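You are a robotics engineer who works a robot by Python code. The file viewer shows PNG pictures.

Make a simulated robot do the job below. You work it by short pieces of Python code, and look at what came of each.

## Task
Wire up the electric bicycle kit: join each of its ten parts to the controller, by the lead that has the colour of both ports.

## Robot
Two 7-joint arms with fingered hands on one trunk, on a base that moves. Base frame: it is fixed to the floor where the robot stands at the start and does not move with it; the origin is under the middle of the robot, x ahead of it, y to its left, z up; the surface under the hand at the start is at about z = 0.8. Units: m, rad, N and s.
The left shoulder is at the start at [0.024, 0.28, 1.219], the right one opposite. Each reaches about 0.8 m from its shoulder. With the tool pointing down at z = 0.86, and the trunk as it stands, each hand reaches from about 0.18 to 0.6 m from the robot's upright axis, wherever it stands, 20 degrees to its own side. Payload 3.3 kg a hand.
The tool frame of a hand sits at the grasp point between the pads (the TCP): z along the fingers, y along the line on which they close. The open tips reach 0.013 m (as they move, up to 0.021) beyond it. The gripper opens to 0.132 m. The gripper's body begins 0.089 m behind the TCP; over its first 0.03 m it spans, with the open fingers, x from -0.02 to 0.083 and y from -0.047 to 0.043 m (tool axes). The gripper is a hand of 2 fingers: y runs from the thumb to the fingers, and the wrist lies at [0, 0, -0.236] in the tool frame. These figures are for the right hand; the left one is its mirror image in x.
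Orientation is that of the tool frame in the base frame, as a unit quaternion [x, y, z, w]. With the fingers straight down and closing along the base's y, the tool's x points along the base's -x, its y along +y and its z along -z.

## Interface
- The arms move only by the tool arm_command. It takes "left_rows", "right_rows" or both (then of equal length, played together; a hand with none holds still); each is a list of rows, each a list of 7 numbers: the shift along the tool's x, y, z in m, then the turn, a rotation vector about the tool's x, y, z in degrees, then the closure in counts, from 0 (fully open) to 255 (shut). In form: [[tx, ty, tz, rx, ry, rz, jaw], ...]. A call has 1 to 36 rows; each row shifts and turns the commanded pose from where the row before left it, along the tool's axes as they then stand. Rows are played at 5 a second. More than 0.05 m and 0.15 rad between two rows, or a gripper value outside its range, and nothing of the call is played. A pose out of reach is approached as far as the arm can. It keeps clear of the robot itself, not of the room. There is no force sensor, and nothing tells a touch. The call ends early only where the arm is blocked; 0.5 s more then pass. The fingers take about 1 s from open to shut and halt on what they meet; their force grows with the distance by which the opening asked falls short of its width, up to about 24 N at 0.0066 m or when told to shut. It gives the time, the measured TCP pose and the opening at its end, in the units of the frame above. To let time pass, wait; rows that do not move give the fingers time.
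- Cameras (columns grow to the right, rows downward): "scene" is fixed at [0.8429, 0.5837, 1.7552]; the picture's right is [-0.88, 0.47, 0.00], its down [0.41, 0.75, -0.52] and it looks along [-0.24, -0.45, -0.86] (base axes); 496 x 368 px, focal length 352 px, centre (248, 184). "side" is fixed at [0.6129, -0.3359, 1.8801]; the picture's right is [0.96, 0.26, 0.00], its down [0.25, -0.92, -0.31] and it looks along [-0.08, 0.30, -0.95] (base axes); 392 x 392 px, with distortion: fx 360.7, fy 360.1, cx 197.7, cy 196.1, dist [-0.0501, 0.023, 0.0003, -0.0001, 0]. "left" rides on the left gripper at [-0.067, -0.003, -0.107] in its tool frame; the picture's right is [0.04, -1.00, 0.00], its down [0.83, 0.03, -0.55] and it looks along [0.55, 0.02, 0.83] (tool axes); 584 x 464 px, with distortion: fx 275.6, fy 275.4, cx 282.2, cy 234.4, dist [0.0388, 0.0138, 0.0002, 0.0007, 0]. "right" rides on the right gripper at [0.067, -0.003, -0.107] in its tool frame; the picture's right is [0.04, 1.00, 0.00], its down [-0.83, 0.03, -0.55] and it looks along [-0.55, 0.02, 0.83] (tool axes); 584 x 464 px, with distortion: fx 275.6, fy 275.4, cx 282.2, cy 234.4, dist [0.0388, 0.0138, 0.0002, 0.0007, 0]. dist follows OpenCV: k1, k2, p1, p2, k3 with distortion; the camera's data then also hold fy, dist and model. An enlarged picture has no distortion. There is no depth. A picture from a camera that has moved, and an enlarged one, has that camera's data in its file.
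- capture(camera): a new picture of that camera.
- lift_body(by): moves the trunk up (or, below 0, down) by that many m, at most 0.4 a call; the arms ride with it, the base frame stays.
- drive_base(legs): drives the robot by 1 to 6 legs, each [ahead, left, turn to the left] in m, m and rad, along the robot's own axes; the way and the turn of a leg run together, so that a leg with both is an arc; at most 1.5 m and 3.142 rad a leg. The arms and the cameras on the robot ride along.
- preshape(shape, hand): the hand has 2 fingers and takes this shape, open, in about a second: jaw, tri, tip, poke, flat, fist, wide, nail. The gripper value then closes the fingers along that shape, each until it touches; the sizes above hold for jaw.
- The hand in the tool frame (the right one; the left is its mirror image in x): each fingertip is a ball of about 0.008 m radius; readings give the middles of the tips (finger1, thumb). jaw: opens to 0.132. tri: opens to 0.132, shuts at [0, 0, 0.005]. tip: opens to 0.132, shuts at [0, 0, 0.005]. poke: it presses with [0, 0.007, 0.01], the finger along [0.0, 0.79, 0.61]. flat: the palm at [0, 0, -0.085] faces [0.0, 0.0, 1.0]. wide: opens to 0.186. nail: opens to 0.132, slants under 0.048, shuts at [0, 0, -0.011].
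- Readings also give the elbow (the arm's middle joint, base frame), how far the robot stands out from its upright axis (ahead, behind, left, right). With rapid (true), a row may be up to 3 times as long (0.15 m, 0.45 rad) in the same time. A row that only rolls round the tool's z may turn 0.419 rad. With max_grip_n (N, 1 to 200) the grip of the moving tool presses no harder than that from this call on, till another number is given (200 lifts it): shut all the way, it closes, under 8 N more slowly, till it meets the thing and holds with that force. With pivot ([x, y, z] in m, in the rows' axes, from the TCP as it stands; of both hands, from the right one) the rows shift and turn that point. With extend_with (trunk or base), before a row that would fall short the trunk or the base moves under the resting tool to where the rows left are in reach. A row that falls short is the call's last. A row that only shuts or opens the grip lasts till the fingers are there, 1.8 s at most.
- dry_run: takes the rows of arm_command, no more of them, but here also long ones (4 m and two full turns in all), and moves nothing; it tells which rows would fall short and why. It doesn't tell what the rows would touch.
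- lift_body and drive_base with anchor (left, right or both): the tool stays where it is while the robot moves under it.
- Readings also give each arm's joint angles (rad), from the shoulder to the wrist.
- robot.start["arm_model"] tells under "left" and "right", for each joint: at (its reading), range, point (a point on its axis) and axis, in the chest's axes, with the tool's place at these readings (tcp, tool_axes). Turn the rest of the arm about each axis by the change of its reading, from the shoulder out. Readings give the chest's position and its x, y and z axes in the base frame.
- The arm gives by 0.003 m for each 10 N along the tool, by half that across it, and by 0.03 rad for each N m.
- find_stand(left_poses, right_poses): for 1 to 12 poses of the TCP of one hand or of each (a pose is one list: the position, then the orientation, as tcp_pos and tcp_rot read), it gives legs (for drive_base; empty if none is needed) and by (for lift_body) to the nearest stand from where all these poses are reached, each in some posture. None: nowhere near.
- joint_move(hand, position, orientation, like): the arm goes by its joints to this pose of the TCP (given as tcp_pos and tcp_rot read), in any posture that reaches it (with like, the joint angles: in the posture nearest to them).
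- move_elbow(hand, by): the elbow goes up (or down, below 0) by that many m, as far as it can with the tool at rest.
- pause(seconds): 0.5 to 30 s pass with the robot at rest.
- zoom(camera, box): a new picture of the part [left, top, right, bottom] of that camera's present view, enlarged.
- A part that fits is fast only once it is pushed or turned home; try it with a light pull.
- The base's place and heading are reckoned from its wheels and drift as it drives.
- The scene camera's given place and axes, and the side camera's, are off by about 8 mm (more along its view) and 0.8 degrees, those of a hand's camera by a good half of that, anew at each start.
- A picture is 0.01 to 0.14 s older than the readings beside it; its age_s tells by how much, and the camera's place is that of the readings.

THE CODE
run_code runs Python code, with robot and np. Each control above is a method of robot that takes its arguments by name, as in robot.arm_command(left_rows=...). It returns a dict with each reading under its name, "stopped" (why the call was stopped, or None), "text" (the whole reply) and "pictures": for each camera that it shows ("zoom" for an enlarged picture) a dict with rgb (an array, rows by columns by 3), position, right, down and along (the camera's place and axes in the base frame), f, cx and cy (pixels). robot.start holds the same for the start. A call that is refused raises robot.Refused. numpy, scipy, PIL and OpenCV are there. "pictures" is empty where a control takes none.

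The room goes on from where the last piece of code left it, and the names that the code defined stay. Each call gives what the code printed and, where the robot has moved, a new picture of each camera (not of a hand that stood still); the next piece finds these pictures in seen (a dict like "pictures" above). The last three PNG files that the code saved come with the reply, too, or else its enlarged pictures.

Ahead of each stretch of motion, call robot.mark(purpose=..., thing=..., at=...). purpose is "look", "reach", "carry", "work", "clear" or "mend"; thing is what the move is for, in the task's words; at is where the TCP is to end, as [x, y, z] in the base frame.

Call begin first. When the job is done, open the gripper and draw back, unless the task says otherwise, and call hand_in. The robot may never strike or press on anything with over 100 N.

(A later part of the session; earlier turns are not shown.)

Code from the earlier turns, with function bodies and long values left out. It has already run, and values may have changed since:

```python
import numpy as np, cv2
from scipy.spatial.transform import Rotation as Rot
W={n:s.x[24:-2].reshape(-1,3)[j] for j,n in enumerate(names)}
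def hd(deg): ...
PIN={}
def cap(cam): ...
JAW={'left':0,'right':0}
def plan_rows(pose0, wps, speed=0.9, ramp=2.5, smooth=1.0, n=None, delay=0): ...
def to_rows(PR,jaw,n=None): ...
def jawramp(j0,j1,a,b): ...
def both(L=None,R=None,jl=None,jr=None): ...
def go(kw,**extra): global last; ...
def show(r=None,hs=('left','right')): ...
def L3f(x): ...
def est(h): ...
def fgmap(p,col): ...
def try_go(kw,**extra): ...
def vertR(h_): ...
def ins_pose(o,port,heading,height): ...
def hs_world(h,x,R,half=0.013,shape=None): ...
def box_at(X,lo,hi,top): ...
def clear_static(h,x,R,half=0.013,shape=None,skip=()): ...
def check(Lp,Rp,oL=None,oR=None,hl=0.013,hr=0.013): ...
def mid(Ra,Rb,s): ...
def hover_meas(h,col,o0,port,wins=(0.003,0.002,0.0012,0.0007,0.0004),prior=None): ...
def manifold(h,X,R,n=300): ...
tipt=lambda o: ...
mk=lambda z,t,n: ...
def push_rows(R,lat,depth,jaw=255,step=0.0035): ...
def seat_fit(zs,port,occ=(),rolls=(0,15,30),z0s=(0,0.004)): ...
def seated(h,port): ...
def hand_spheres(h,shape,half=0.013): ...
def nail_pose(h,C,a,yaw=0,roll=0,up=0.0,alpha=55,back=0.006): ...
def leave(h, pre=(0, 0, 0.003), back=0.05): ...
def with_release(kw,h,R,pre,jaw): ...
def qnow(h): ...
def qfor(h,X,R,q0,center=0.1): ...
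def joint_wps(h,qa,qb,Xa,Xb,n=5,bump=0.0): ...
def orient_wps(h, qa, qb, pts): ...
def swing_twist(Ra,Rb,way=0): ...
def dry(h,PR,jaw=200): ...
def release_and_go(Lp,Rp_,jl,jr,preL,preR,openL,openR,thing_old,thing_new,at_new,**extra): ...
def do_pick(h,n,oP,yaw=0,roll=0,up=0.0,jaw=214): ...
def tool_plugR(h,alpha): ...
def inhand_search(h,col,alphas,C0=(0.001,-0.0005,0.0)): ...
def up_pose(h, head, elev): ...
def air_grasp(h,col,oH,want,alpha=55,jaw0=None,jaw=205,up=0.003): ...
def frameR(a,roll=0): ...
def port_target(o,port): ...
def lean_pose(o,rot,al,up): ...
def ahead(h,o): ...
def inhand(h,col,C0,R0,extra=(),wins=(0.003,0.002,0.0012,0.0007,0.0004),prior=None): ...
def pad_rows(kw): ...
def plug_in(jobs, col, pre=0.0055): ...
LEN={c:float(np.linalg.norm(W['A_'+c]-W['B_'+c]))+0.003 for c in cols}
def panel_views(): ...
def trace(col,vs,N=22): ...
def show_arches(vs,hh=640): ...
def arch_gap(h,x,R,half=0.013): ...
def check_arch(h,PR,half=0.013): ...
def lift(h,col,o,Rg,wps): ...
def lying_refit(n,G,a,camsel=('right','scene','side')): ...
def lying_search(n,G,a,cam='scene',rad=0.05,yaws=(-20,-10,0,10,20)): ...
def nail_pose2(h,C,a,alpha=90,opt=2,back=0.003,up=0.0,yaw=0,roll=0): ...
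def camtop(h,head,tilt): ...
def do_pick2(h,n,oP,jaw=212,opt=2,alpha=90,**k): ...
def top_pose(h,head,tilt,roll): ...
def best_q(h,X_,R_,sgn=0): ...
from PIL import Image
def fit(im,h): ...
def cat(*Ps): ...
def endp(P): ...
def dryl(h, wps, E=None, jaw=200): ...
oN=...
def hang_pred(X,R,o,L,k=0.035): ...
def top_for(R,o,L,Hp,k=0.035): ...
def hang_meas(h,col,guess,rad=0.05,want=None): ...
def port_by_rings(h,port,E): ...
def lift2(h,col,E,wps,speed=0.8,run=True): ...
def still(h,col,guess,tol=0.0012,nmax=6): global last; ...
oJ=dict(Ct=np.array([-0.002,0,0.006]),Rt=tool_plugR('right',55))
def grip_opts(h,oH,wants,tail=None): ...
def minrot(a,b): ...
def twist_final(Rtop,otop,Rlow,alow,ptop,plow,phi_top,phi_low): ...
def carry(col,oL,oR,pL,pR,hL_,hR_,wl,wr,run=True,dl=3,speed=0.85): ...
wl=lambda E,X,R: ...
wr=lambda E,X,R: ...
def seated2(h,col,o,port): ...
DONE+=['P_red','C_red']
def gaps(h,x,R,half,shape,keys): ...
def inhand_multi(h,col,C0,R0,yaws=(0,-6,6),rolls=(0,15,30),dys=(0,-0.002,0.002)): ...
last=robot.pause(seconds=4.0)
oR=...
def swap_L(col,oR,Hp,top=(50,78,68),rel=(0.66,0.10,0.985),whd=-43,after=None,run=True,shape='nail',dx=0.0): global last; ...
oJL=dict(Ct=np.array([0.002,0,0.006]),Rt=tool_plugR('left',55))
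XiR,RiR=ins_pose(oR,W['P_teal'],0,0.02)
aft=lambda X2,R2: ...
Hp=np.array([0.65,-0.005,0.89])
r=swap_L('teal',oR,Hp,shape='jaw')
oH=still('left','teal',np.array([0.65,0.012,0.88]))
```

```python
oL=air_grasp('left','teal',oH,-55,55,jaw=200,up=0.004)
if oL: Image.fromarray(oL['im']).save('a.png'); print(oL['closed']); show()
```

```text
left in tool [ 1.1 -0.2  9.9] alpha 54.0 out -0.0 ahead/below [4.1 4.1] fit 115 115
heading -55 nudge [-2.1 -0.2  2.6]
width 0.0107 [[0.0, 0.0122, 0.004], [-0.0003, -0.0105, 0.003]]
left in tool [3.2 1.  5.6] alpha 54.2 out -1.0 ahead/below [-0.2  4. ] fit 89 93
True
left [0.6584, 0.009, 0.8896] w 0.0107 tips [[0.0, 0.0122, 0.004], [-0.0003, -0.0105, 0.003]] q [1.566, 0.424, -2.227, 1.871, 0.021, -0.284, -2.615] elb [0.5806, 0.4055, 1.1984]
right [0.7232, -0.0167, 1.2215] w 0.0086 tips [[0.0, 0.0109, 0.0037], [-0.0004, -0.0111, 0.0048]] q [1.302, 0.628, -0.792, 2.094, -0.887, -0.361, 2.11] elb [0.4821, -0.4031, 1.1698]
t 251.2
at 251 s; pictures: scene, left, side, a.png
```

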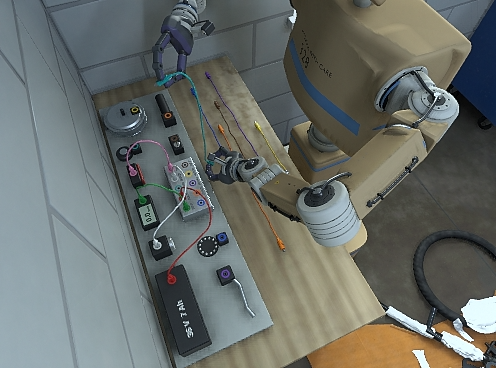

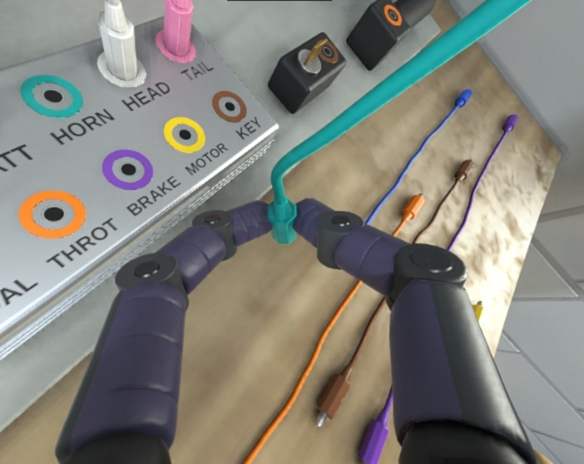

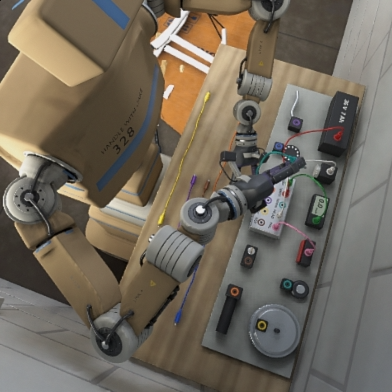

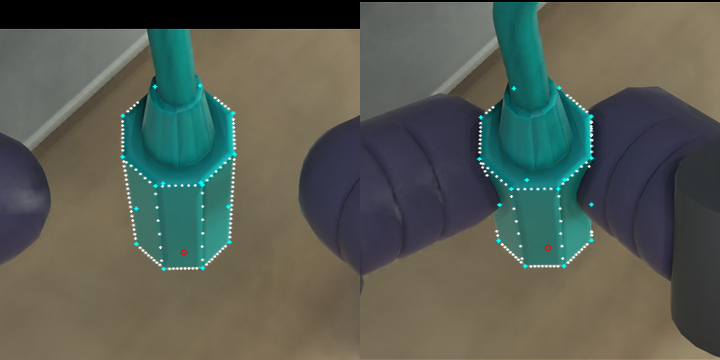

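```python
ER=est('right')
for ph in(-15,0,20): print(ph,twist_final(ER[1],oR,oL['E'][1],oL['R'][:,2],'P_teal','C_teal',ph,-1))
for hh in (-3,-1,1):
    X_,R_=ins_pose(oL,W['C_teal'],hh,-0.01); print(hh,[round(clear_static('left',X_,R_,hf,'jaw')[0]*1000,1) for hf in(0.0115,0.013,0.016)],clear_static('left',X_,R_,0.013,'jaw')[1])
wl=lambda E,X,R:[(X-0.085*hd(-1)+[0,0,0.01],mid(E[1],R,0.8)),(X-0.04*hd(-1)+[0,0,0.0],R,0.7)]
wr=lambda E,X,R:[(np.array([0.745,-0.11,1.09]),mid(E[1],R,0.5)),(X+[-0.03,0,0.05],R)]
carry('teal',oL,oR,'C_teal','P_teal',-1,0,wl,wr,run=False,dl=0)
Image.fromarray(np.zeros((8,8,3),np.uint8)).save('a.png')
```

```text
-15 (92, -139, 105)
0 (107, -139, 105)
20 (127, -139, 105)
-3 [np.float64(2.2), np.float64(1.3), np.float64(-0.9)] C_red
-1 [np.float64(2.2), np.float64(1.1), np.float64(-1.1)] C_white
1 [np.float64(1.4), np.float64(0.2), np.float64(-2.1)] C_white
rows 19 hands gap 115 19 L (11, 'C_white', 19) R (36, 'horn', 19) span [0.33 0.32 0.28 0.25 0.23 0.22 0.22 0.23 0.23 0.23]
left arch gap -2 white 19 end -2
right arch gap 63 pink 12 end 79
every row is in reach
left
at 251 s; pictures: scene, side, a.png
```

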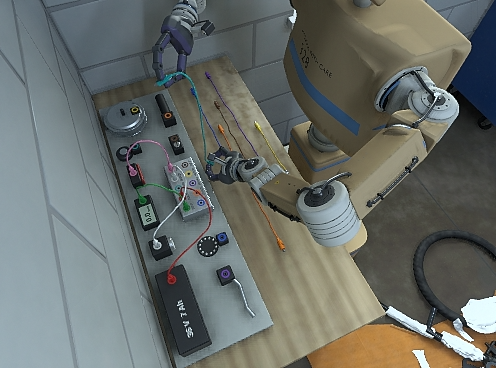

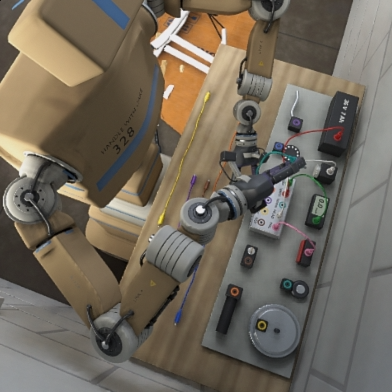

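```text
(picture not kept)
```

```python
wl=lambda E,X,R:[(X-0.085*hd(-2)+[0,0,0.01],mid(E[1],R,0.8)),(X-0.04*hd(-2)+[0,0,0.0],R,0.7)]
wr=lambda E,X,R:[(np.array([0.79,-0.11,1.10]),mid(E[1],R,0.5)),(X+[0.0,0.005,0.06],R)]
hh=carry('teal',oL,oR,'C_teal','P_teal',-2,-10,wl,wr,dl=3)
```

```text
rows 20 hands gap 89 17 L (11, 'C_white', 17) R (36, 'horn', 20) span [0.33 0.32 0.29 0.27 0.25 0.24 0.23 0.22 0.23 0.23 0.23]
left arch gap -2 white 17 end -2
right arch gap 38 pink 14 end 69
every row is in reach
left 
left [0.7697, 0.0207, 0.9023] w 0.0096 tips [[0.0, 0.0122, 0.004], [0.0004, -0.0095, 0.0033]] q [1.096, -0.047, -1.381, 1.4, -1.058, -1.449, -2.272] elb [0.5549, 0.2645, 1.0846]
right [0.831, -0.1968, 0.885] w 0.0086 tips [[0.0, 0.0109, 0.0037], [-0.0004, -0.0111, 0.0048]] q [0.702, 0.401, -1.0, 1.571, 0.159, -1.145, 2.496] elb [0.4315, -0.3355, 1.015]
t 257.1
C_teal ring n 187 rms 0.031 s 1.0051 vs map [0.43 0.55 0.83]
left in tool [3.55 0.95 6.27] alpha 54.0 out -1.5 fit 70 75 sd [ 0.13  0.11  0.38  3.47  3.95 12.11] tilt [ 0.1 -0.6] tip-port [-0.17 -1.24 19.83]
P_teal ring n 163 rms 0.034 s 1.0105 vs map [0.91 0.87 1.66]
right in tool [-1.8   0.31  5.29] alpha 56.3 out 0.1 fit 76 79 sd [ 0.13  0.09  0.35  3.66  3.9  10.47] tilt [-1.6 -1.3] tip-port [-1.66  0.02 18.67]
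at 257 s; pictures: scene, right, left, side, a.png
```

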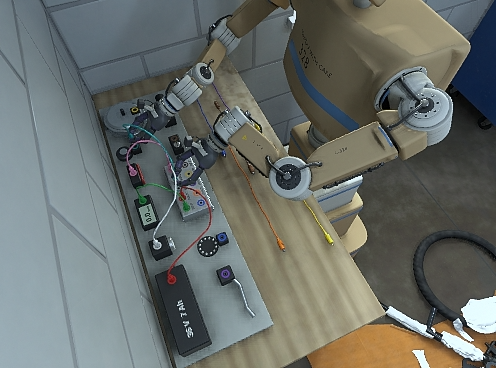

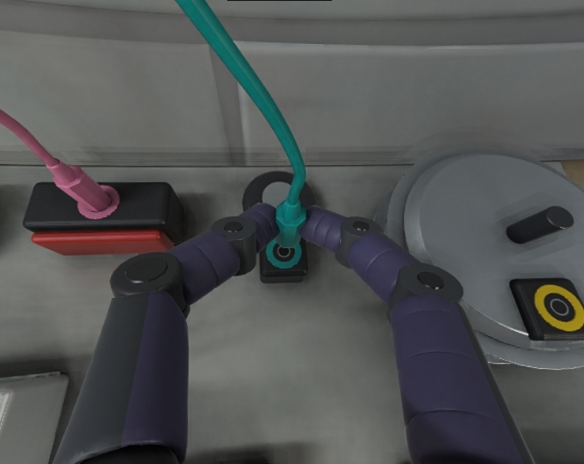

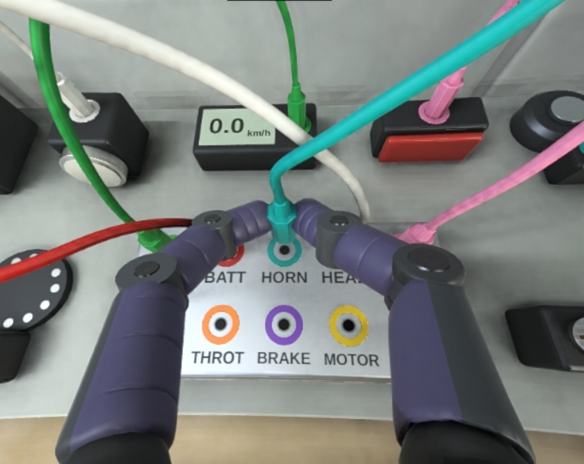

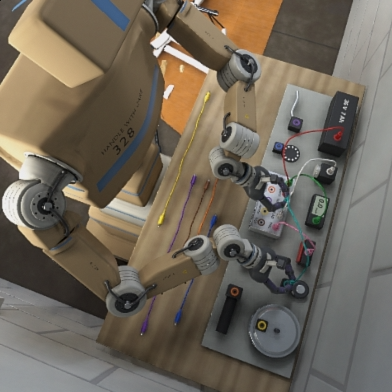

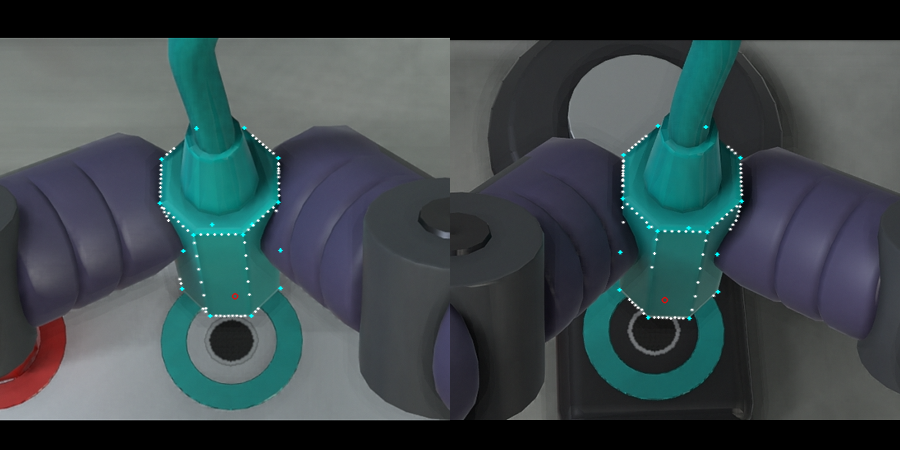

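```python
hL,hR=hh
ok=plug_in({'left':(hL,'C_teal',-2),'right':(hR,'P_teal',-10)},'teal'); print(ok); show()
if ok: Image.fromarray(np.hstack([seated2('left','teal',hL,'C_teal'),seated2('right','teal',hR,'P_teal')])).save('b.png')
```

```text
left in tool [3.2 1.  6.3] alpha 51.9 out -1.6 ahead/below [0.2 4. ] fit 78 83
  entered? C_teal off [-1.5 -0.3  1. ] slip 0.3 tilt [ 2.3 -0. ]
right in tool [-1.5  0.3  5. ] alpha 56.5 out -0.3 ahead/below [-0.1  1.5] fit 85 90
  entered? P_teal off [-1.4 -0.  -0.5] slip 0.4 tilt [0.1 0.5]
  moved left [-0.1 -0.2 -7.7]
C_teal gap mm -2.5 fit 41 54 rings 3 tilt [ 1.  -0.4]
  moved right [ 0.7  0.2 -6.7]
P_teal gap mm 1.31 fit 84 86 rings 0 tilt [ 1.9 -0.5]
True
left [0.7686, 0.0209, 0.8721] w 0.0098 tips [[0.0, 0.0122, 0.004], [0.0004, -0.0095, 0.0033]] q [1.141, -0.058, -1.585, 1.335, -0.906, -1.354, -2.244] elb [0.5587, 0.2639, 1.0908]
right [0.8304, -0.1973, 0.8556] w 0.0087 tips [[0.0, 0.0109, 0.0037], [-0.0004, -0.0111, 0.0048]] q [0.691, 0.393, -1.108, 1.466, 0.29, -1.025, 2.527] elb [0.428, -0.3308, 1.0114]
t 260.1
left in tool [2.4 1.  5.9] alpha 50.7 out -1.9 ahead/below [0.4 3.2] fit 57 62
C_teal ring n 44 s 1.002 base-ring [-0.76 -0.32 -0.27] base-X [-0.87 -0.33  0.  ] ring-map [0.9 0.3 1.3] tilt [ 3.9 -0.3]
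right in tool [-0.9  0.4  4.9] alpha 54.7 out 0.6 ahead/below [0.1 1. ] fit 80 83
P_teal ring n 60 s 0.991 base-ring [-0.99  0.12  1.19] base-X [-0.49 -0.02  0.  ] ring-map [1.1 0.5 0.5] tilt [ 2.1 -0.6]
at 260 s; pictures: scene, right, left, side, a.png, b.png
```

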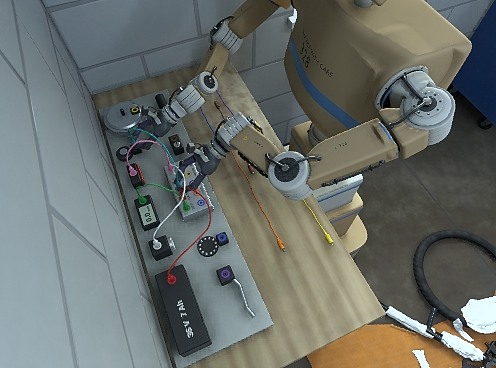

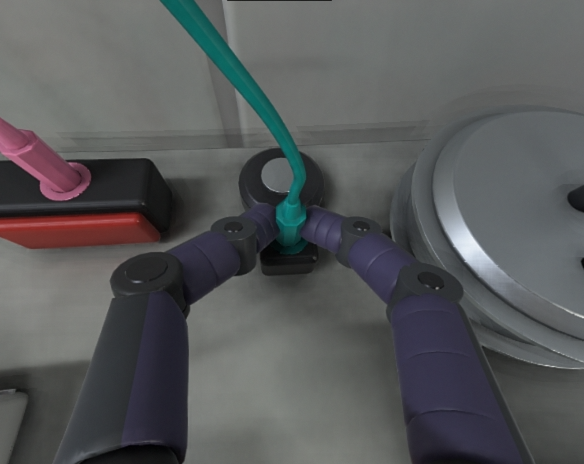

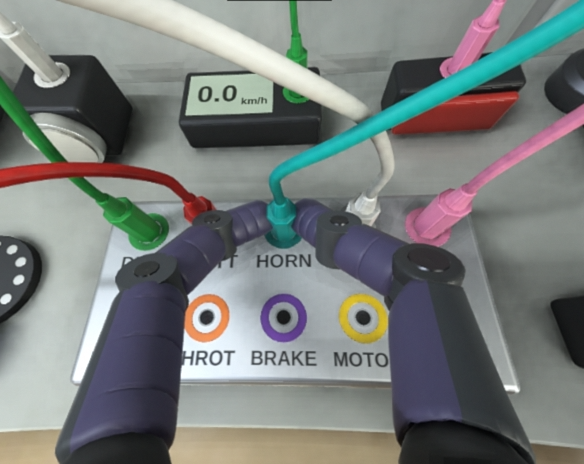

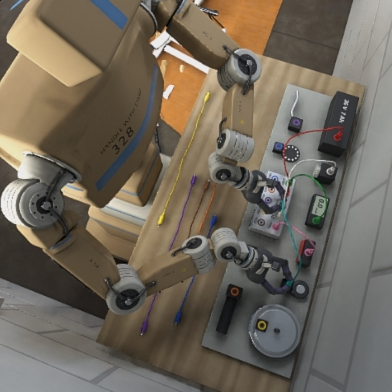

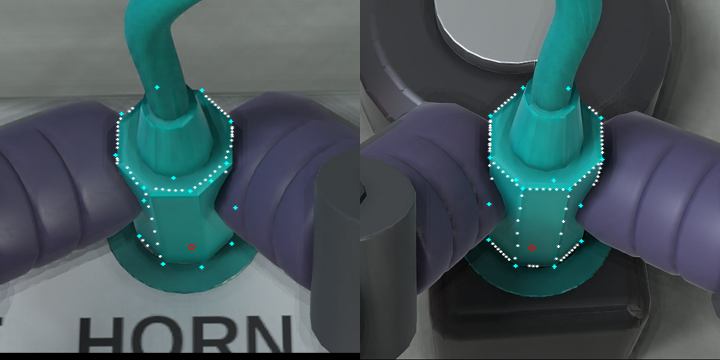

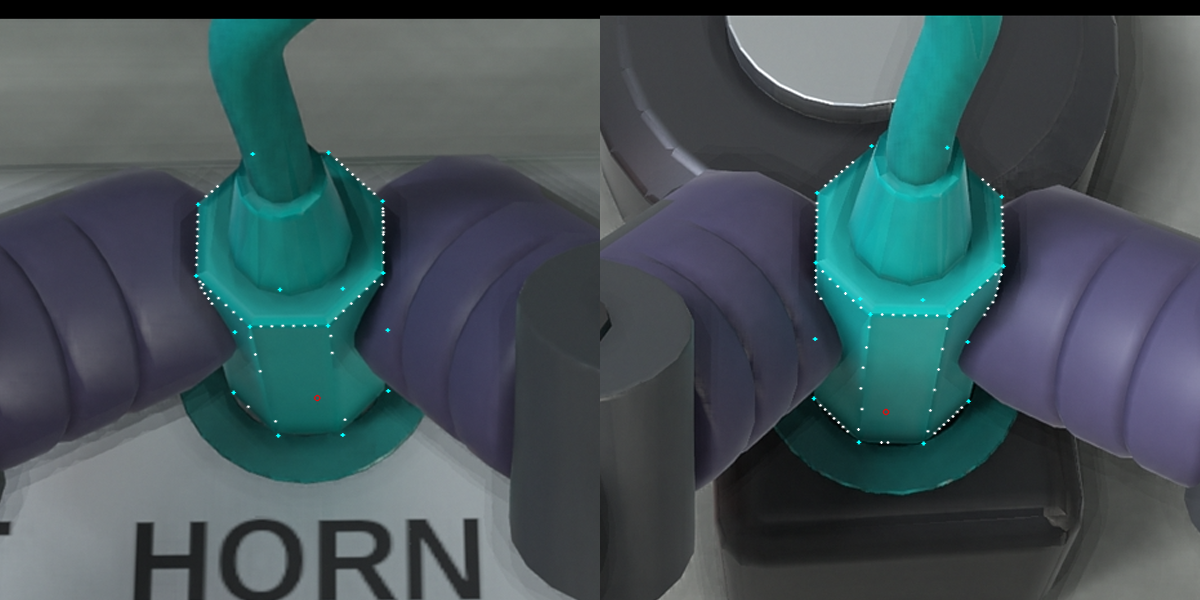

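```python
DONE+=['C_teal','P_teal']
def dry2(wl,wr,EL=None,ER=None):
    EL=EL or est('left'); ER=ER or est('right'); mk_=lambda E,w:(np.array([E[0]]+[a[0] for a in w]),np.array([E[1]]+[a[1] for a in w]))
    t=robot.dry_run(**both(mk_(EL,wl),mk_(ER,wr),200,200))['text']
    return 'ok' if 'every row is in reach' in t else ' / '.join(l.split(';')[0][:110] for l in t.split('\n') if 'fall short' in l)
EL=est('left'); ER=est('right')
for dx in (0,0.07):
    D=np.array([dx*0.996,-dx*0.09,0]); print('dx',dx)
    wr=[(ER[0]+[-0.06,0,0.03],ER[1]),(np.array([0.62,-0.22,0.95]),camtop('right',30,55))]
    for n in ('A_brown','A_yellow','A_blue','A_purple','A_orange'):
        Xp,Rg=nail_pose2('left',W[n]+D,PIN[n],90,2); f_,an,tw=swing_twist(EL[1],Rg); b=EL[0]+[-0.07,0,0.03]
        wl=[(b,EL[1]),((b+Xp)/2+[0,0,0.05],f_(0.6,0.5)),(Xp+[0,0,0.04],Rg),(Xp,Rg)]
        q=best_q('left',Xp,Rg,-1)
        print(' ',n,dry2(wl,wr,EL,ER),q)
    for pt,hs_ in(('C_brown',(-35,-20,-5)),('C_yellow',(-40,-30,-5)),('C_orange',(-2,))):
        for hh_ in hs_:
            X_,R_=ins_pose(oN,W[pt]+D,hh_,0.0); print(' ',pt,hh_,dry2([(EL[0]+[-0.07,0,0.03],EL[1]),(X_+[-0.03,0,0.02],R_),(X_,R_)],wr,EL,ER),best_q('left',X_,R_,-1))
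Image.fromarray(np.zeros((8,8,3),np.uint8)).save('a.png')
```

```text
dx 0
  A_brown left hand would fall short: row 2, 3, 4 (row 2: the arm would meet the robot's body None
  A_yellow left hand would fall short: row 2, 3, 4 (row 2: joint 6, 7 at its end (1 is at the shoulder) (array([ 1.68, -0.32,  2.53,  2.48,  0.82, -0.61, -0.26]), np.float64(0.03), array([0.58, 0.23, 1.22]))
  A_blue left hand would fall short: row 2, 3, 4 (row 2: the arm would meet the robot's body None
  A_purple left hand would fall short: row 2, 3, 4 (row 2: joint 6, 7 at its end (1 is at the shoulder) None
  A_orange left hand would fall short: row 2, 3, 4 (row 2: joint 6, 7 at its end (1 is at the shoulder) (array([ 1.63,  0.66, -2.17,  2.02, -1.03, -0.21, -0.27]), np.float64(0.4), array([0.56, 0.47, 1.21]))
  C_brown -35 ok (array([ 1.42, -0.  , -2.06,  1.56, -0.33, -0.91, -2.52]), np.float64(0.4), array([0.59, 0.28, 1.16]))
  C_brown -20 ok (array([ 1.18, -0.07, -1.75,  1.44, -0.55, -1.21, -2.55]), np.float64(0.34), array([0.56, 0.26, 1.1 ]))
  C_brown -5 ok (array([ 1.02, -0.19, -1.6 ,  1.27, -0.39, -1.45, -2.73]), np.float64(0.21), array([0.53, 0.23, 1.07]))
  C_yellow -40 ok (array([ 1.49,  0.13, -2.18,  1.68, -0.13, -0.83, -2.66]), np.float64(0.34), array([0.59, 0.32, 1.17]))
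  C_yellow -30 ok (array([ 1.52, -0.01, -2.17,  1.65, -0.43, -0.97, -2.25]), np.float64(0.39), array([0.59, 0.28, 1.18]))
  C_yellow -5 ok (array([ 1.03, -0.07, -1.57,  1.42, -0.54, -1.48, -2.61]), np.float64(0.33), array([0.54, 0.26, 1.06]))
  C_orange -2 ok (array([ 0.99,  0.14, -1.5 ,  1.64, -0.65, -1.54, -2.52]), np.float64(0.47), array([0.55, 0.32, 1.05]))
dx 0.07
  A_brown left hand would fall short: row 2, 3, 4 (row 2: the arm would meet the robot's body (array([ 1.41, -0.22, -1.83,  1.15, -1.3 , -0.07, -0.19]), np.float64(0.16), array([0.57, 0.22, 1.16]))
  A_yellow left hand would fall short: row 2, 3, 4 (row 2: joint 6, 7 at its end (1 is at the shoulder) (array([ 1.55,  0.9 , -2.13,  2.26, -1.11, -0.38, -0.26]), np.float64(0.25), array([0.52, 0.53, 1.19]))
  A_blue left hand would fall short: row 2, 3, 4 (row 2: the arm would meet the robot's body None
  A_purple left hand would fall short: row 2, 3, 4 (row 2: the arm would meet the robot's body (array([ 0.31, -0.24, -0.78,  1.6 ,  0.12, -1.97, -2.4 ]), np.float64(0.03), array([0.4 , 0.24, 0.96]))
  A_orange left hand would fall short: row 2, 3, 4 (row 2: the arm would meet the robot's body (array([ 1.61,  0.57, -2.12,  1.7 , -1.04, -0.04, -0.46]), np.float64(0.43), array([0.57, 0.45, 1.21]))
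  C_brown -35 ok (array([ 1.44, -0.06, -2.1 ,  1.25, -0.27, -0.64, -2.57]), np.float64(0.34), array([0.58, 0.27, 1.16]))
  C_brown -20 ok (array([ 1.28, -0.14, -1.83,  1.14, -0.47, -0.92, -2.57]), np.float64(0.27), array([0.57, 0.24, 1.12]))
  C_brown -5 left hand would fall short: row 3 (row 3: the arm would meet the robot's body (array([ 1.11, -0.27, -1.6 ,  0.93, -0.37, -1.17, -2.77]), np.float64(0.13), array([0.54, 0.21, 1.09]))
  C_yellow -40 ok (array([ 1.51,  0.06, -2.23,  1.37, -0.12, -0.56, -2.62]), np.float64(0.34), array([0.59, 0.3 , 1.18]))
  C_yellow -30 ok (array([ 1.41,  0.04, -2.04,  1.36, -0.3 , -0.76, -2.58]), np.float64(0.42), array([0.59, 0.29, 1.15]))
  C_yellow -5 ok (array([ 1.16, -0.15, -1.63,  1.1 , -0.53, -1.19, -2.58]), np.float64(0.26), array([0.56, 0.24, 1.1 ]))
  C_orange -2 ok (array([ 1.16,  0.07, -1.61,  1.35, -0.62, -1.26, -2.48]), np.float64(0.47), array([0.57, 0.3 , 1.09]))
at 260 s; pictures: scene, side, a.png
```

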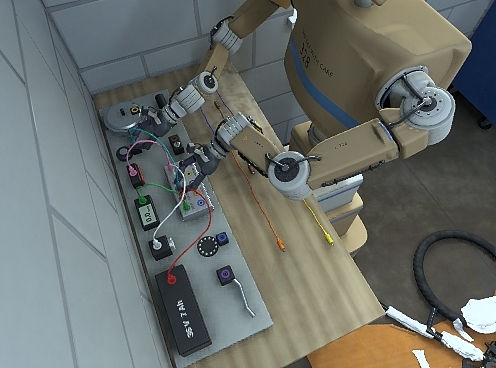

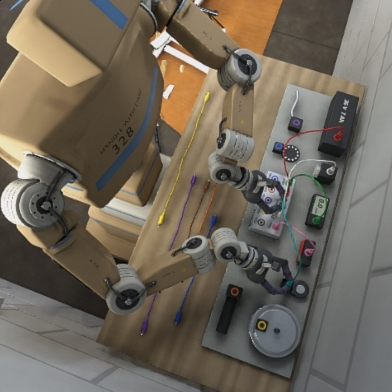

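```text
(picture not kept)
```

```python
def pose7(X,R): return [float(v) for v in X]+[float(v) for v in Rot.from_matrix(R).as_quat()]
def summ(h,X,R):
    Q,mg,El=manifold(h,X,R,150); out=[]
    for sg in(1,-1):
        s=(Q[:,6]*sg>0)
        if s.any():
            k=np.where(s)[0][mg[s].argmax()]; out.append('%+d m%.2f j5 %.1f j6 %.1f j7 %.1f el(%.2f %.2f %.2f)'%(sg,mg[k],Q[k,4],Q[k,5],Q[k,6],*El[k]))
    return ' | '.join(out)
for h,n in(('right','B_brown'),('right','A_brown'),('right','A_blue'),('right','B_blue'),('right','A_purple'),('left','A_purple'),('left','A_yellow'),('right','B_yellow'),('left','A_orange'),('right','B_orange')):
    Xp,Rg=nail_pose2(h,W[n],PIN[n],90,2)
    print(h,n,robot.find_stand(**{h+'_poses':[pose7(Xp,Rg),pose7(Xp+[0,0,0.05],Rg)]})['text'][:160].replace('\n',' '))
    for dx,dz in((0,0),(0.08,0),(0,0.1),(0.06,0.08)):
        print('    ',dx,dz,summ(h,Xp+np.array([dx*0.996,-dx*0.09,-dz]),Rg))
Image.fromarray(np.zeros((8,8,3),np.uint8)).save('a.png')
```

```text
right B_brown legs: [] by: 0.0
     0 0 -1 m0.39 j5 -1.1 j6 -0.3 j7 -0.3 el(0.47 -0.43 1.21)
     0.08 0 -1 m0.42 j5 -1.0 j6 -0.1 j7 -0.5 el(0.49 -0.40 1.21)
     0 0.1 +1 m0.27 j5 0.7 j6 -1.7 j7 2.7 el(0.25 -0.26 0.93) | -1 m0.53 j5 -0.9 j6 -0.4 j7 -0.6 el(0.45 -0.42 1.12)
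     0.06 0.08 +1 m0.22 j5 0.6 j6 -1.8 j7 2.8 el(0.31 -0.25 0.93) | -1 m0.50 j5 -1.0 j6 -0.2 j7 -0.6 el(0.48 -0.40 1.14)
right A_brown legs: [] by: -0.3
     0 0 +1 m0.02 j5 -0.0 j6 -2.0 j7 0.9 el(0.35 -0.14 0.95) | -1 m0.10 j5 -1.1 j6 0.0 j7 -2.9 el(0.53 -0.14 1.20)
     0.08 0 +1 m0.12 j5 -1.3 j6 -0.1 j7 2.8 el(0.53 -0.14 1.15) | -1 m0.04 j5 1.1 j6 -1.9 j7 -0.1 el(0.43 -0.12 1.01)
     0 0.1 +1 m0.18 j5 -0.1 j6 -1.6 j7 0.9 el(0.34 -0.15 0.95) | -1 m0.02 j5 1.1 j6 -1.6 j7 -0.1 el(0.35 -0.10 0.97)
     0.06 0.08 +1 m0.12 j5 -1.3 j6 -1.0 j7 2.2 el(0.47 -0.14 1.04)
right A_blue legs: [[-0.075, 0.0, 0.0]] by: -0.1
     0 0 +1 m0.02 j5 -1.4 j6 -0.3 j7 3.0 el(0.53 -0.26 1.14) | -1 m0.07 j5 -0.7 j6 0.1 j7 -2.9 el(0.54 -0.19 1.26)
     0.08 0 +1 m0.26 j5 -1.2 j6 0.1 j7 2.7 el(0.54 -0.22 1.18) | -1 m0.09 j5 0.8 j6 -1.9 j7 -0.1 el(0.44 -0.17 0.99)
     0 0.1 +1 m0.28 j5 0.1 j6 -1.7 j7 0.5 el(0.34 -0.18 0.94) | -1 m0.26 j5 0.7 j6 -1.7 j7 -0.0 el(0.35 -0.17 0.95)
     0.06 0.08 +1 m0.30 j5 -1.0 j6 0.0 j7 2.7 el(0.53 -0.20 1.13) | -1 m0.17 j5 0.6 j6 -1.6 j7 -0.0 el(0.40 -0.16 0.97)
right B_blue legs: [] by: 0.0
     0 0 +1 m0.22 j5 0.8 j6 -0.0 j7 0.0 el(0.55 -0.22 1.24) | -1 m0.42 j5 -1.0 j6 -0.1 j7 -0.8 el(0.42 -0.47 1.21)
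     0.08 0 +1 m0.23 j5 1.0 j6 0.1 j7 0.3 el(0.55 -0.22 1.21) | -1 m0.43 j5 -1.0 j6 0.1 j7 -0.9 el(0.47 -0.42 1.20)
     0 0.1 +1 m0.31 j5 0.4 j6 -1.7 j7 2.5 el(0.31 -0.26 0.93) | -1 m0.50 j5 -0.8 j6 -0.1 j7 -0.9 el(0.44 -0.44 1.14)
     0.06 0.08 +1 m0.32 j5 1.1 j6 -1.7 j7 2.0 el(0.40 -0.27 0.97) | -1 m0.52 j5 -0.9 j6 -0.0 j7 -1.0 el(0.46 -0.42 1.14)
right A_purple legs: [[0.0, 0.0, 0.262]] by: 0.1
     0 0 -1 m0.12 j5 -1.3 j6 -0.2 j7 -2.9 el(0.53 -0.15 1.15)
     0.08 0 +1 m0.07 j5 0.1 j6 -1.9 j7 0.7 el(0.37 -0.13 0.97) | -1 m0.02 j5 -0.9 j6 0.2 j7 -3.0 el(0.53 -0.13 1.22)
     0 0.1 +1 m0.23 j5 0.2 j6 -1.7 j7 0.8 el(0.31 -0.16 0.94) | -1 m0.10 j5 1.3 j6 -1.6 j7 -0.1 el(0.33 -0.12 0.96)
     0.06 0.08 +1 m0.15 j5 0.2 j6 -1.7 j7 0.7 el(0.35 -0.14 0.95) | -1 m0.05 j5 1.1 j6 -1.7 j7 -0.1 el(0.36 -0.11 0.97)
left A_purple legs: [] by: 0.0
     0 0 +1 m0.17 j5 -1.3 j6 -0.2 j7 0.4 el(0.57 0.22 1.16)
     0.08 0 +1 m0.21 j5 -1.3 j6 -0.1 j7 0.1 el(0.57 0.23 1.17) | -1 m0.08 j5 -1.4 j6 -0.2 j7 -0.0 el(0.57 0.23 1.15)
     0 0.1 +1 m0.21 j5 -1.2 j6 -0.5 j7 0.0 el(0.54 0.23 1.07) | -1 m0.28 j5 0.1 j6 -1.7 j7 -2.2 el(0.35 0.27 0.93)
     0.06 0.08 +1 m0.13 j5 -1.0 j6 -0.1 j7 0.0 el(0.56 0.21 1.13) | -1 m0.21 j5 -1.3 j6 -0.3 j7 -0.2 el(0.55 0.23 1.09)
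left A_yellow legs: [] by: 0.1
     0 0 -1 m0.03 j5 0.8 j6 -0.6 j7 -0.3 el(0.58 0.23 1.22)
     0.08 0 +1 m0.02 j5 0.7 j6 -0.3 j7 0.0 el(0.57 0.22 1.26) | -1 m0.29 j5 -1.2 j6 -0.4 j7 -0.3 el(0.52 0.53 1.19)
     0 0.1 +1 m0.36 j5 0.8 j6 -1.6 j7 2.6 el(0.20 0.38 0.95) | -1 m0.41 j5 -1.0 j6 -0.7 j7 -0.6 el(0.46 0.55 1.09)
     0.06 0.08 +1 m0.20 j5 0.9 j6 -1.8 j7 2.7 el(0.27 0.40 0.94) | -1 m0.49 j5 -1.0 j6 -0.5 j7 -0.5 el(0.51 0.52 1.13)
right B_yellow legs: [] by: 0.0
     0 0 +1 m0.23 j5 -1.2 j6 -0.4 j7 0.5 el(0.54 -0.25 1.18)
     0.08 0 +1 m0.42 j5 -1.0 j6 -0.2 j7 0.2 el(0.54 -0.28 1.21)
     0 0.1 +1 m0.39 j5 -1.1 j6 -0.6 j7 0.1 el(0.51 -0.27 1.09) | -1 m0.31 j5 0.2 j6 -1.7 j7 -2.6 el(0.22 -0.27 0.93)
     0.06 0.08 +1 m0.41 j5 -1.0 j6 -0.4 j7 0.0 el(0.53 -0.28 1.13) | -1 m0.35 j5 -1.1 j6 -0.5 j7 -0.0 el(0.52 -0.29 1.11)
left A_orange legs: [] by: 0.0
     0 0 -1 m0.41 j5 -1.1 j6 -0.2 j7 -0.3 el(0.56 0.47 1.21)
     0.08 0 -1 m0.41 j5 -1.0 j6 -0.0 j7 -0.5 el(0.58 0.44 1.21)
     0 0.1 +1 m0.26 j5 0.9 j6 -1.8 j7 2.6 el(0.34 0.36 0.93) | -1 m0.47 j5 -1.0 j6 -0.4 j7 -0.6 el(0.54 0.47 1.11)
     0.06 0.08 +1 m0.23 j5 0.7 j6 -1.8 j7 2.7 el(0.39 0.34 0.94) | -1 m0.49 j5 -0.9 j6 -0.2 j7 -0.6 el(0.57 0.44 1.15)
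right B_orange legs: [] by: 0.0
     0 0 +1 m0.37 j5 -1.0 j6 -0.1 j7 0.0 el(0.53 -0.32 1.22) | -1 m0.42 j5 -1.0 j6 -0.2 j7 -0.0 el(0.53 -0.32 1.21)
     0.08 0 -1 m0.44 j5 -1.0 j6 0.0 j7 -0.3 el(0.54 -0.31 1.21)
     0 0.1 +1 m0.10 j5 0.9 j6 -1.7 j7 2.9 el(0.31 -0.24 0.93) | -1 m0.42 j5 -1.0 j6 -0.4 j7 -0.3 el(0.51 -0.32 1.11)
     0.06 0.08 +1 m0.24 j5 1.0 j6 -1.8 j7 2.7 el(0.37 -0.22 0.95) | -1 m0.45 j5 -1.0 j6 -0.2 j7 -0.4 el(0.52 -0.30 1.13)
at 260 s; pictures: scene, side, a.png
```

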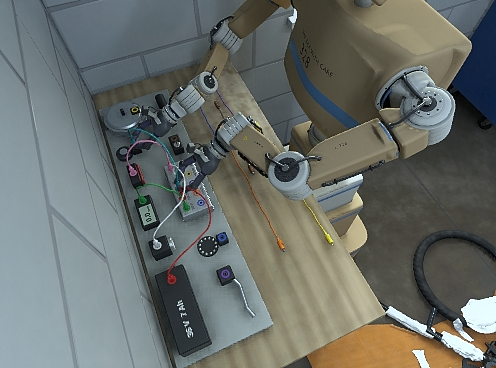

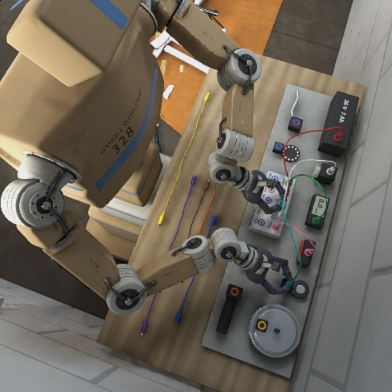

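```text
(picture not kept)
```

```python
for dx,dz in ((0,0),(0,0.1),(0.05,0.05)):
    D=np.array([dx*0.996,-dx*0.09,-dz]); print('stand',dx,dz)
    wr=[(ER[0]+[-0.06,0,0.03],ER[1]),(np.array([0.66,-0.25,0.95]),camtop('right',20,55))]
    for n in ('A_brown','A_blue','A_purple','A_yellow','A_orange'):
        Xp,Rg=nail_pose2('left',W[n]+D,PIN[n],90,2); b=EL[0]+[-0.07,0,0.02]
        m1=np.array([0.65,0.05,0.92]); m2=0.5*(m1+Xp)+[0,0,0.02]
        wl=[(b,EL[1]),(m1,camtop('left',-20,25)),(m2,camtop('left',30,3)),(Xp+[0,0,0.04],Rg),(Xp,Rg)]
        print(' ',n,dry2(wl,wr,EL,ER),'#',summ('left',Xp,Rg))
Image.fromarray(np.zeros((8,8,3),np.uint8)).save('a.png')
```

```text
stand 0 0
  A_brown left hand would fall short: row 2, 3, 4, 5 (row 2: the arm would meet the robot's body # +1 m0.19 j5 -1.3 j6 -0.1 j7 0.2 el(0.57 0.22 1.17)
  A_blue left hand would fall short: row 2, 3, 4, 5 (row 2: the arm would meet the robot's body # 
  A_purple left hand would fall short: row 2, 3, 4, 5 (row 2: the arm would meet the robot's body # +1 m0.16 j5 -1.2 j6 -0.2 j7 0.4 el(0.57 0.21 1.18)
  A_yellow left hand would fall short: row 2, 3, 4, 5 (row 2: the arm would meet the robot's body # -1 m0.03 j5 0.8 j6 -0.6 j7 -0.3 el(0.58 0.23 1.22)
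  A_orange left hand would fall short: row 2, 3, 4, 5 (row 2: the arm would meet the robot's body # -1 m0.40 j5 -1.0 j6 -0.2 j7 -0.3 el(0.56 0.47 1.21)
stand 0 0.1
  A_brown left hand would fall short: row 2, 3, 4, 5 (row 2: the arm would meet the robot's body # +1 m0.19 j5 -1.3 j6 -0.1 j7 0.2 el(0.57 0.22 1.17)
  A_blue left hand would fall short: row 2, 3, 4, 5 (row 2: the arm would meet the robot's body # 
  A_purple left hand would fall short: row 2, 3, 4, 5 (row 2: the arm would meet the robot's body # +1 m0.14 j5 -1.2 j6 -0.1 j7 0.4 el(0.57 0.21 1.19)
  A_yellow left hand would fall short: row 2, 3, 4, 5 (row 2: the arm would meet the robot's body # -1 m0.03 j5 0.8 j6 -0.6 j7 -0.3 el(0.58 0.23 1.22)
  A_orange left hand would fall short: row 2, 3, 4, 5 (row 2: the arm would meet the robot's body # -1 m0.35 j5 -1.0 j6 -0.2 j7 -0.3 el(0.56 0.47 1.22)
stand 0.05 0.05
  A_brown left hand would fall short: row 2, 3, 4, 5 (row 2: the arm would meet the robot's body # +1 m0.17 j5 -1.2 j6 0.0 j7 0.0 el(0.57 0.22 1.18) | -1 m0.19 j5 -1.2 j6 -0.0 j7 -0.1 el(0.57 0.22 1.17)
  A_blue left hand would fall short: row 2, 3, 4, 5 (row 2: the arm would meet the robot's body # 
  A_purple left hand would fall short: row 2, 3, 4, 5 (row 2: the arm would meet the robot's body # +1 m0.20 j5 -1.2 j6 -0.1 j7 0.2 el(0.57 0.22 1.18)
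  A_yellow left hand would fall short: row 2, 3, 4, 5 (row 2: the arm would meet the robot's body # -1 m0.19 j5 -1.2 j6 -0.4 j7 -0.2 el(0.51 0.54 1.18)
  A_orange left hand would fall short: row 2, 3, 4, 5 (row 2: the arm would meet the robot's body # -1 m0.39 j5 -1.1 j6 -0.1 j7 -0.4 el(0.57 0.46 1.20)
at 260 s; pictures: scene, side, a.png
```

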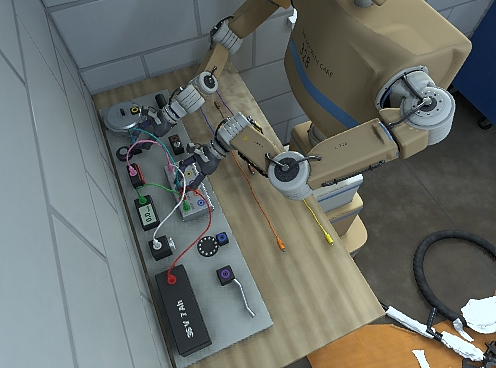

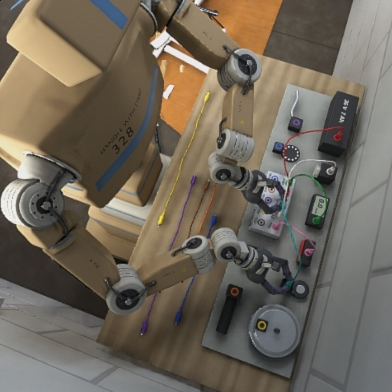

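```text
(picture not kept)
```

```python
import itertools
wr=[(ER[0]+[-0.06,0,0.03],ER[1]),(np.array([0.66,-0.25,0.95]),camtop('right',20,55))]
Xp,Rg=nail_pose2('left',W['A_brown'],PIN['A_brown'],90,2); b=EL[0]+[-0.07,0,0.02]; good=[]
for y1,z1,h1,t1 in itertools.product((0.04,0.12),(0.92,1.0),(-50,-30),(50,30)):
    m1=np.array([0.65,y1,z1]); m2=np.array([0.6,y1+0.01,z1-0.02])
    wl=[(b,EL[1]),(m1,camtop('left',h1,t1)),(m2,camtop('left',0,3)),(Xp+[0,0,0.04],Rg),(Xp,Rg)]
    print(y1,z1,h1,t1,dry2(wl,wr,EL,ER)[27:])
Image.fromarray(np.zeros((8,8,3),np.uint8)).save('a.png')
```

```text
0.04 0.92 -50 50 
0.04 0.92 -50 30  row 2, 3, 4, 5 (row 2: joint 5, 7 at its end (1 is at the shoulder)
0.04 0.92 -30 50  row 3, 4, 5 (row 3: joint 5, 7 at its end (1 is at the shoulder)
0.04 0.92 -30 30  row 2, 3, 4, 5 (row 2: the arm would meet the robot's body
0.04 1.0 -50 50  row 2, 3, 4, 5 (row 2: joint 5, 7 at its end (1 is at the shoulder)
0.04 1.0 -50 30  row 2, 3, 4, 5 (row 2: the arm would meet the robot's body
0.04 1.0 -30 50  row 2, 3, 4, 5 (row 2: joint 7 at its end (1 is at the shoulder)
0.04 1.0 -30 30  row 2, 3, 4, 5 (row 2: the arm would meet the robot's body
0.12 0.92 -50 50 
0.12 0.92 -50 30  row 2, 3, 4, 5 (row 2: joint 5, 7 at its end (1 is at the shoulder)
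0.12 0.92 -30 50  row 2, 3, 4, 5 (row 2: joint 5, 7 at its end (1 is at the shoulder)
0.12 0.92 -30 30  row 2, 3, 4, 5 (row 2: joint 7 at its end (1 is at the shoulder)
0.12 1.0 -50 50  row 2, 3, 4, 5 (row 2: joint 5, 7 at its end (1 is at the shoulder)
0.12 1.0 -50 30  row 2, 3, 4, 5 (row 2: joint 7 at its end (1 is at the shoulder)
0.12 1.0 -30 50  row 2, 3, 4, 5 (row 2: joint 5, 7 at its end (1 is at the shoulder)
0.12 1.0 -30 30  row 2, 3, 4, 5 (row 2: joint 7 at its end (1 is at the shoulder)
at 260 s; pictures: scene, side, a.png
```

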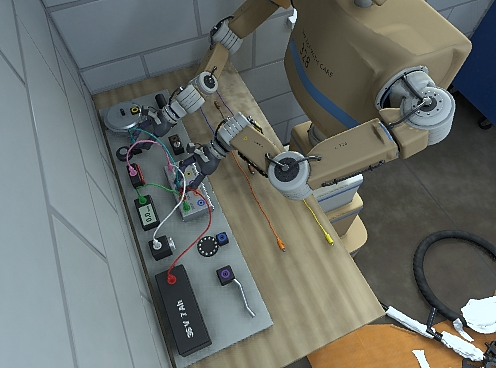

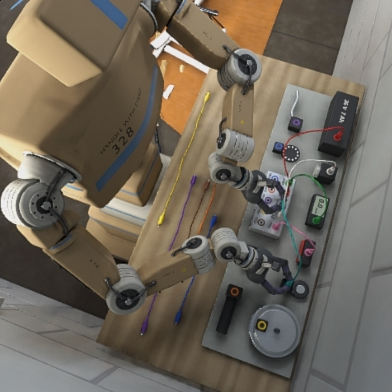

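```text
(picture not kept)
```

```python
def bestm(h,X,R,lo,hi):
    Q,mg,El=manifold(h,X,R,150); s=(Q[:,6]>=lo)&(Q[:,6]<=hi)
    if not s.any(): return '--'
    k=np.where(s)[0][mg[s].argmax()]; return 'm%.2f ez%.2f'%(mg[k],El[k,2])
def here(h,X,R):
    t=robot.find_stand(**{h+'_poses':[pose7(X,R)]})['text']; return 'Y' if ('legs: []' in t and 'by: 0.0' in t and 'by: 0.0'==t.strip()[-7:]) else 'n'
items=[('right','A_blue',nail_pose2('right',W['A_blue'],PIN['A_blue'],90,2),(1.8,3.1))]+[('left',n,nail_pose2('left',W[n],PIN[n],90,2),(-1.5,1.0)) for n in('A_brown','A_purple','A_yellow','A_orange')]
items+=[('left','C_brown-25',ins_pose(oN,W['C_brown'],-25,0),(-3.1,-1)),('left','C_yellow-30',ins_pose(oN,W['C_yellow'],-30,0),(-3.1,-1)),('left','C_orange-2',ins_pose(oJL,W['C_orange'],-2,0),(-3.1,-1)),('right','C_blue15',ins_pose(oJ,W['C_blue'],15,0),(1,3.1)),('right','C_purple-7',ins_pose(oJ,W['C_purple'],-7,0),(1,3.1)),('left','P_blue0',ins_pose(oJL,W['P_blue'],0,0),(-3.1,-1)),('left','P_purple0',ins_pose(oN,W['P_purple'],0,0),(-3.1,-1))]
for dx,dz in ((0.08,0),(0.06,0.08),(0.0,0.1),(0.04,0.05),(0.1,0.05)):
    D=np.array([dx*0.996,-dx*0.09,-dz]); print('stand',dx,dz)
    print('   '+'; '.join('%s %s %s'%(n,here(h,X+D,R),bestm(h,X+D,R,*rg)) for h,n,(X,R),rg in items))
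Image.fromarray(np.zeros((8,8,3),np.uint8)).save('a.png')
```

```text
stand 0.08 0
   A_blue n m0.25 ez1.18; A_brown n m0.17 ez1.16; A_purple Y m0.20 ez1.18; A_yellow Y m0.29 ez1.18; A_orange Y m0.40 ez1.21; C_brown-25 n m0.29 ez1.13; C_yellow-30 n m0.42 ez1.16; C_orange-2 n m0.48 ez1.09; C_blue15 n m0.31 ez1.04; C_purple-7 n m0.28 ez1.03; P_blue0 Y m0.63 ez1.13; P_purple0 Y m0.39 ez1.16
stand 0.06 0.08
   A_blue n m0.35 ez1.12; A_brown n m0.16 ez1.08; A_purple n m0.19 ez1.10; A_yellow Y m0.49 ez1.13; A_orange Y m0.37 ez1.12; C_brown-25 n m0.22 ez1.08; C_yellow-30 n m0.35 ez1.10; C_orange-2 n m0.43 ez1.07; C_blue15 n m0.24 ez1.01; C_purple-7 n m0.24 ez1.01; P_blue0 Y m0.41 ez1.10; P_purple0 Y m0.31 ez1.12
stand 0.0 0.1
   A_blue n m0.21 ez1.10; A_brown n m0.20 ez1.07; A_purple Y m0.19 ez1.08; A_yellow Y m0.41 ez1.09; A_orange Y m0.44 ez1.11; C_brown-25 n m0.26 ez1.07; C_yellow-30 n m0.30 ez1.09; C_orange-2 n m0.44 ez1.06; C_blue15 n m0.29 ez0.98; C_purple-7 n m0.24 ez0.98; P_blue0 Y m0.18 ez1.08; P_purple0 Y m0.17 ez1.10
stand 0.04 0.05
   A_blue n m0.25 ez1.13; A_brown n m0.18 ez1.13; A_purple Y m0.21 ez1.12; A_yellow Y m0.32 ez1.13; A_orange Y m0.47 ez1.17; C_brown-25 n m0.30 ez1.10; C_yellow-30 n m0.37 ez1.13; C_orange-2 n m0.48 ez1.07; C_blue15 n m0.32 ez1.01; C_purple-7 n m0.30 ez1.02; P_blue0 Y m0.42 ez1.12; P_purple0 Y m0.31 ez1.14
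stand 0.1 0.05
   A_blue n m0.26 ez1.13; A_brown n m0.10 ez1.06; A_purple n m0.19 ez1.12; A_yellow Y m0.45 ez1.16; A_orange Y m0.39 ez1.15; C_brown-25 n m0.20 ez1.10; C_yellow-30 n m0.34 ez1.12; C_orange-2 n m0.38 ez1.10; C_blue15 n m0.22 ez1.04; C_purple-7 n m0.22 ez1.03; P_blue0 Y m0.51 ez1.12; P_purple0 n m0.37 ez1.13
at 260 s; pictures: scene, side, a.png
```

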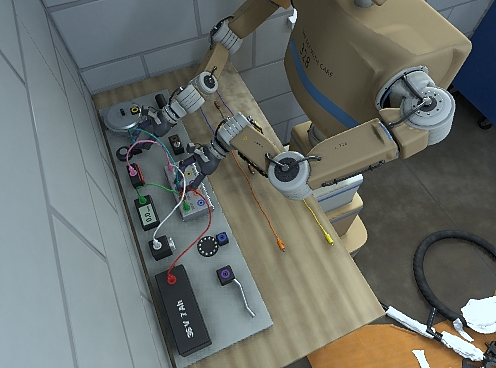

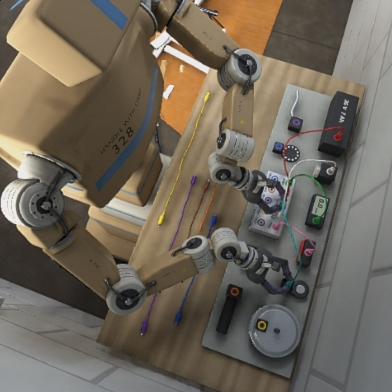

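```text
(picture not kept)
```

```python
D=np.array([0.08*0.996,-0.08*0.09,0]); S=lambda p,R:(np.array(p)+D,R)
def chain(pairs,EL=None,ER=None):
    EL=EL or est('left'); ER=ER or est('right'); wl=[];wr=[]; a,b=EL,ER
    for l,r in pairs:
        a=l or a; b=r or b; wl.append(a); wr.append(b)
    return dry2(wl,wr,EL,ER)
Xp,Rg=nail_pose2('right',W['A_blue'],PIN['A_blue'],90,2)
bl=(EL[0]+[-0.07,0,0.02],EL[1]); br=(ER[0]+[-0.07,0,0.03],ER[1])
WL=S([0.57,0.08,0.915],camtop('left',-45,55))
for name,via in (('a',[S([0.66,-0.15,0.93],camtop('right',40,45)),S([0.6,-0.09,0.89],camtop('right',75,15))]),('b',[S([0.66,-0.15,0.93],camtop('right',55,55)),S([0.6,-0.09,0.89],camtop('right',85,25))]),('c',[S([0.66,-0.15,0.95],camtop('right',30,25)),S([0.6,-0.09,0.89],camtop('right',60,5))])):
    pre=[(bl,br),(WL,via[0]),(None,via[1]),(None,S(Xp+[0,0,0.04],Rg)),(None,S(Xp,Rg))]
    print(name,chain(pre,EL,ER))
Image.fromarray(np.zeros((8,8,3),np.uint8)).save('a.png')
```

```text
a ok
b ok
c right hand would fall short: row 3, 4, 5 (row 3: the arm would meet the robot's body
at 260 s; pictures: scene, side, a.png
```

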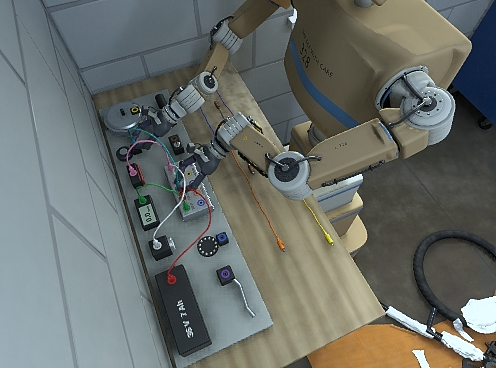

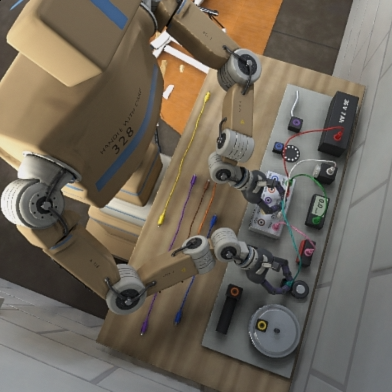

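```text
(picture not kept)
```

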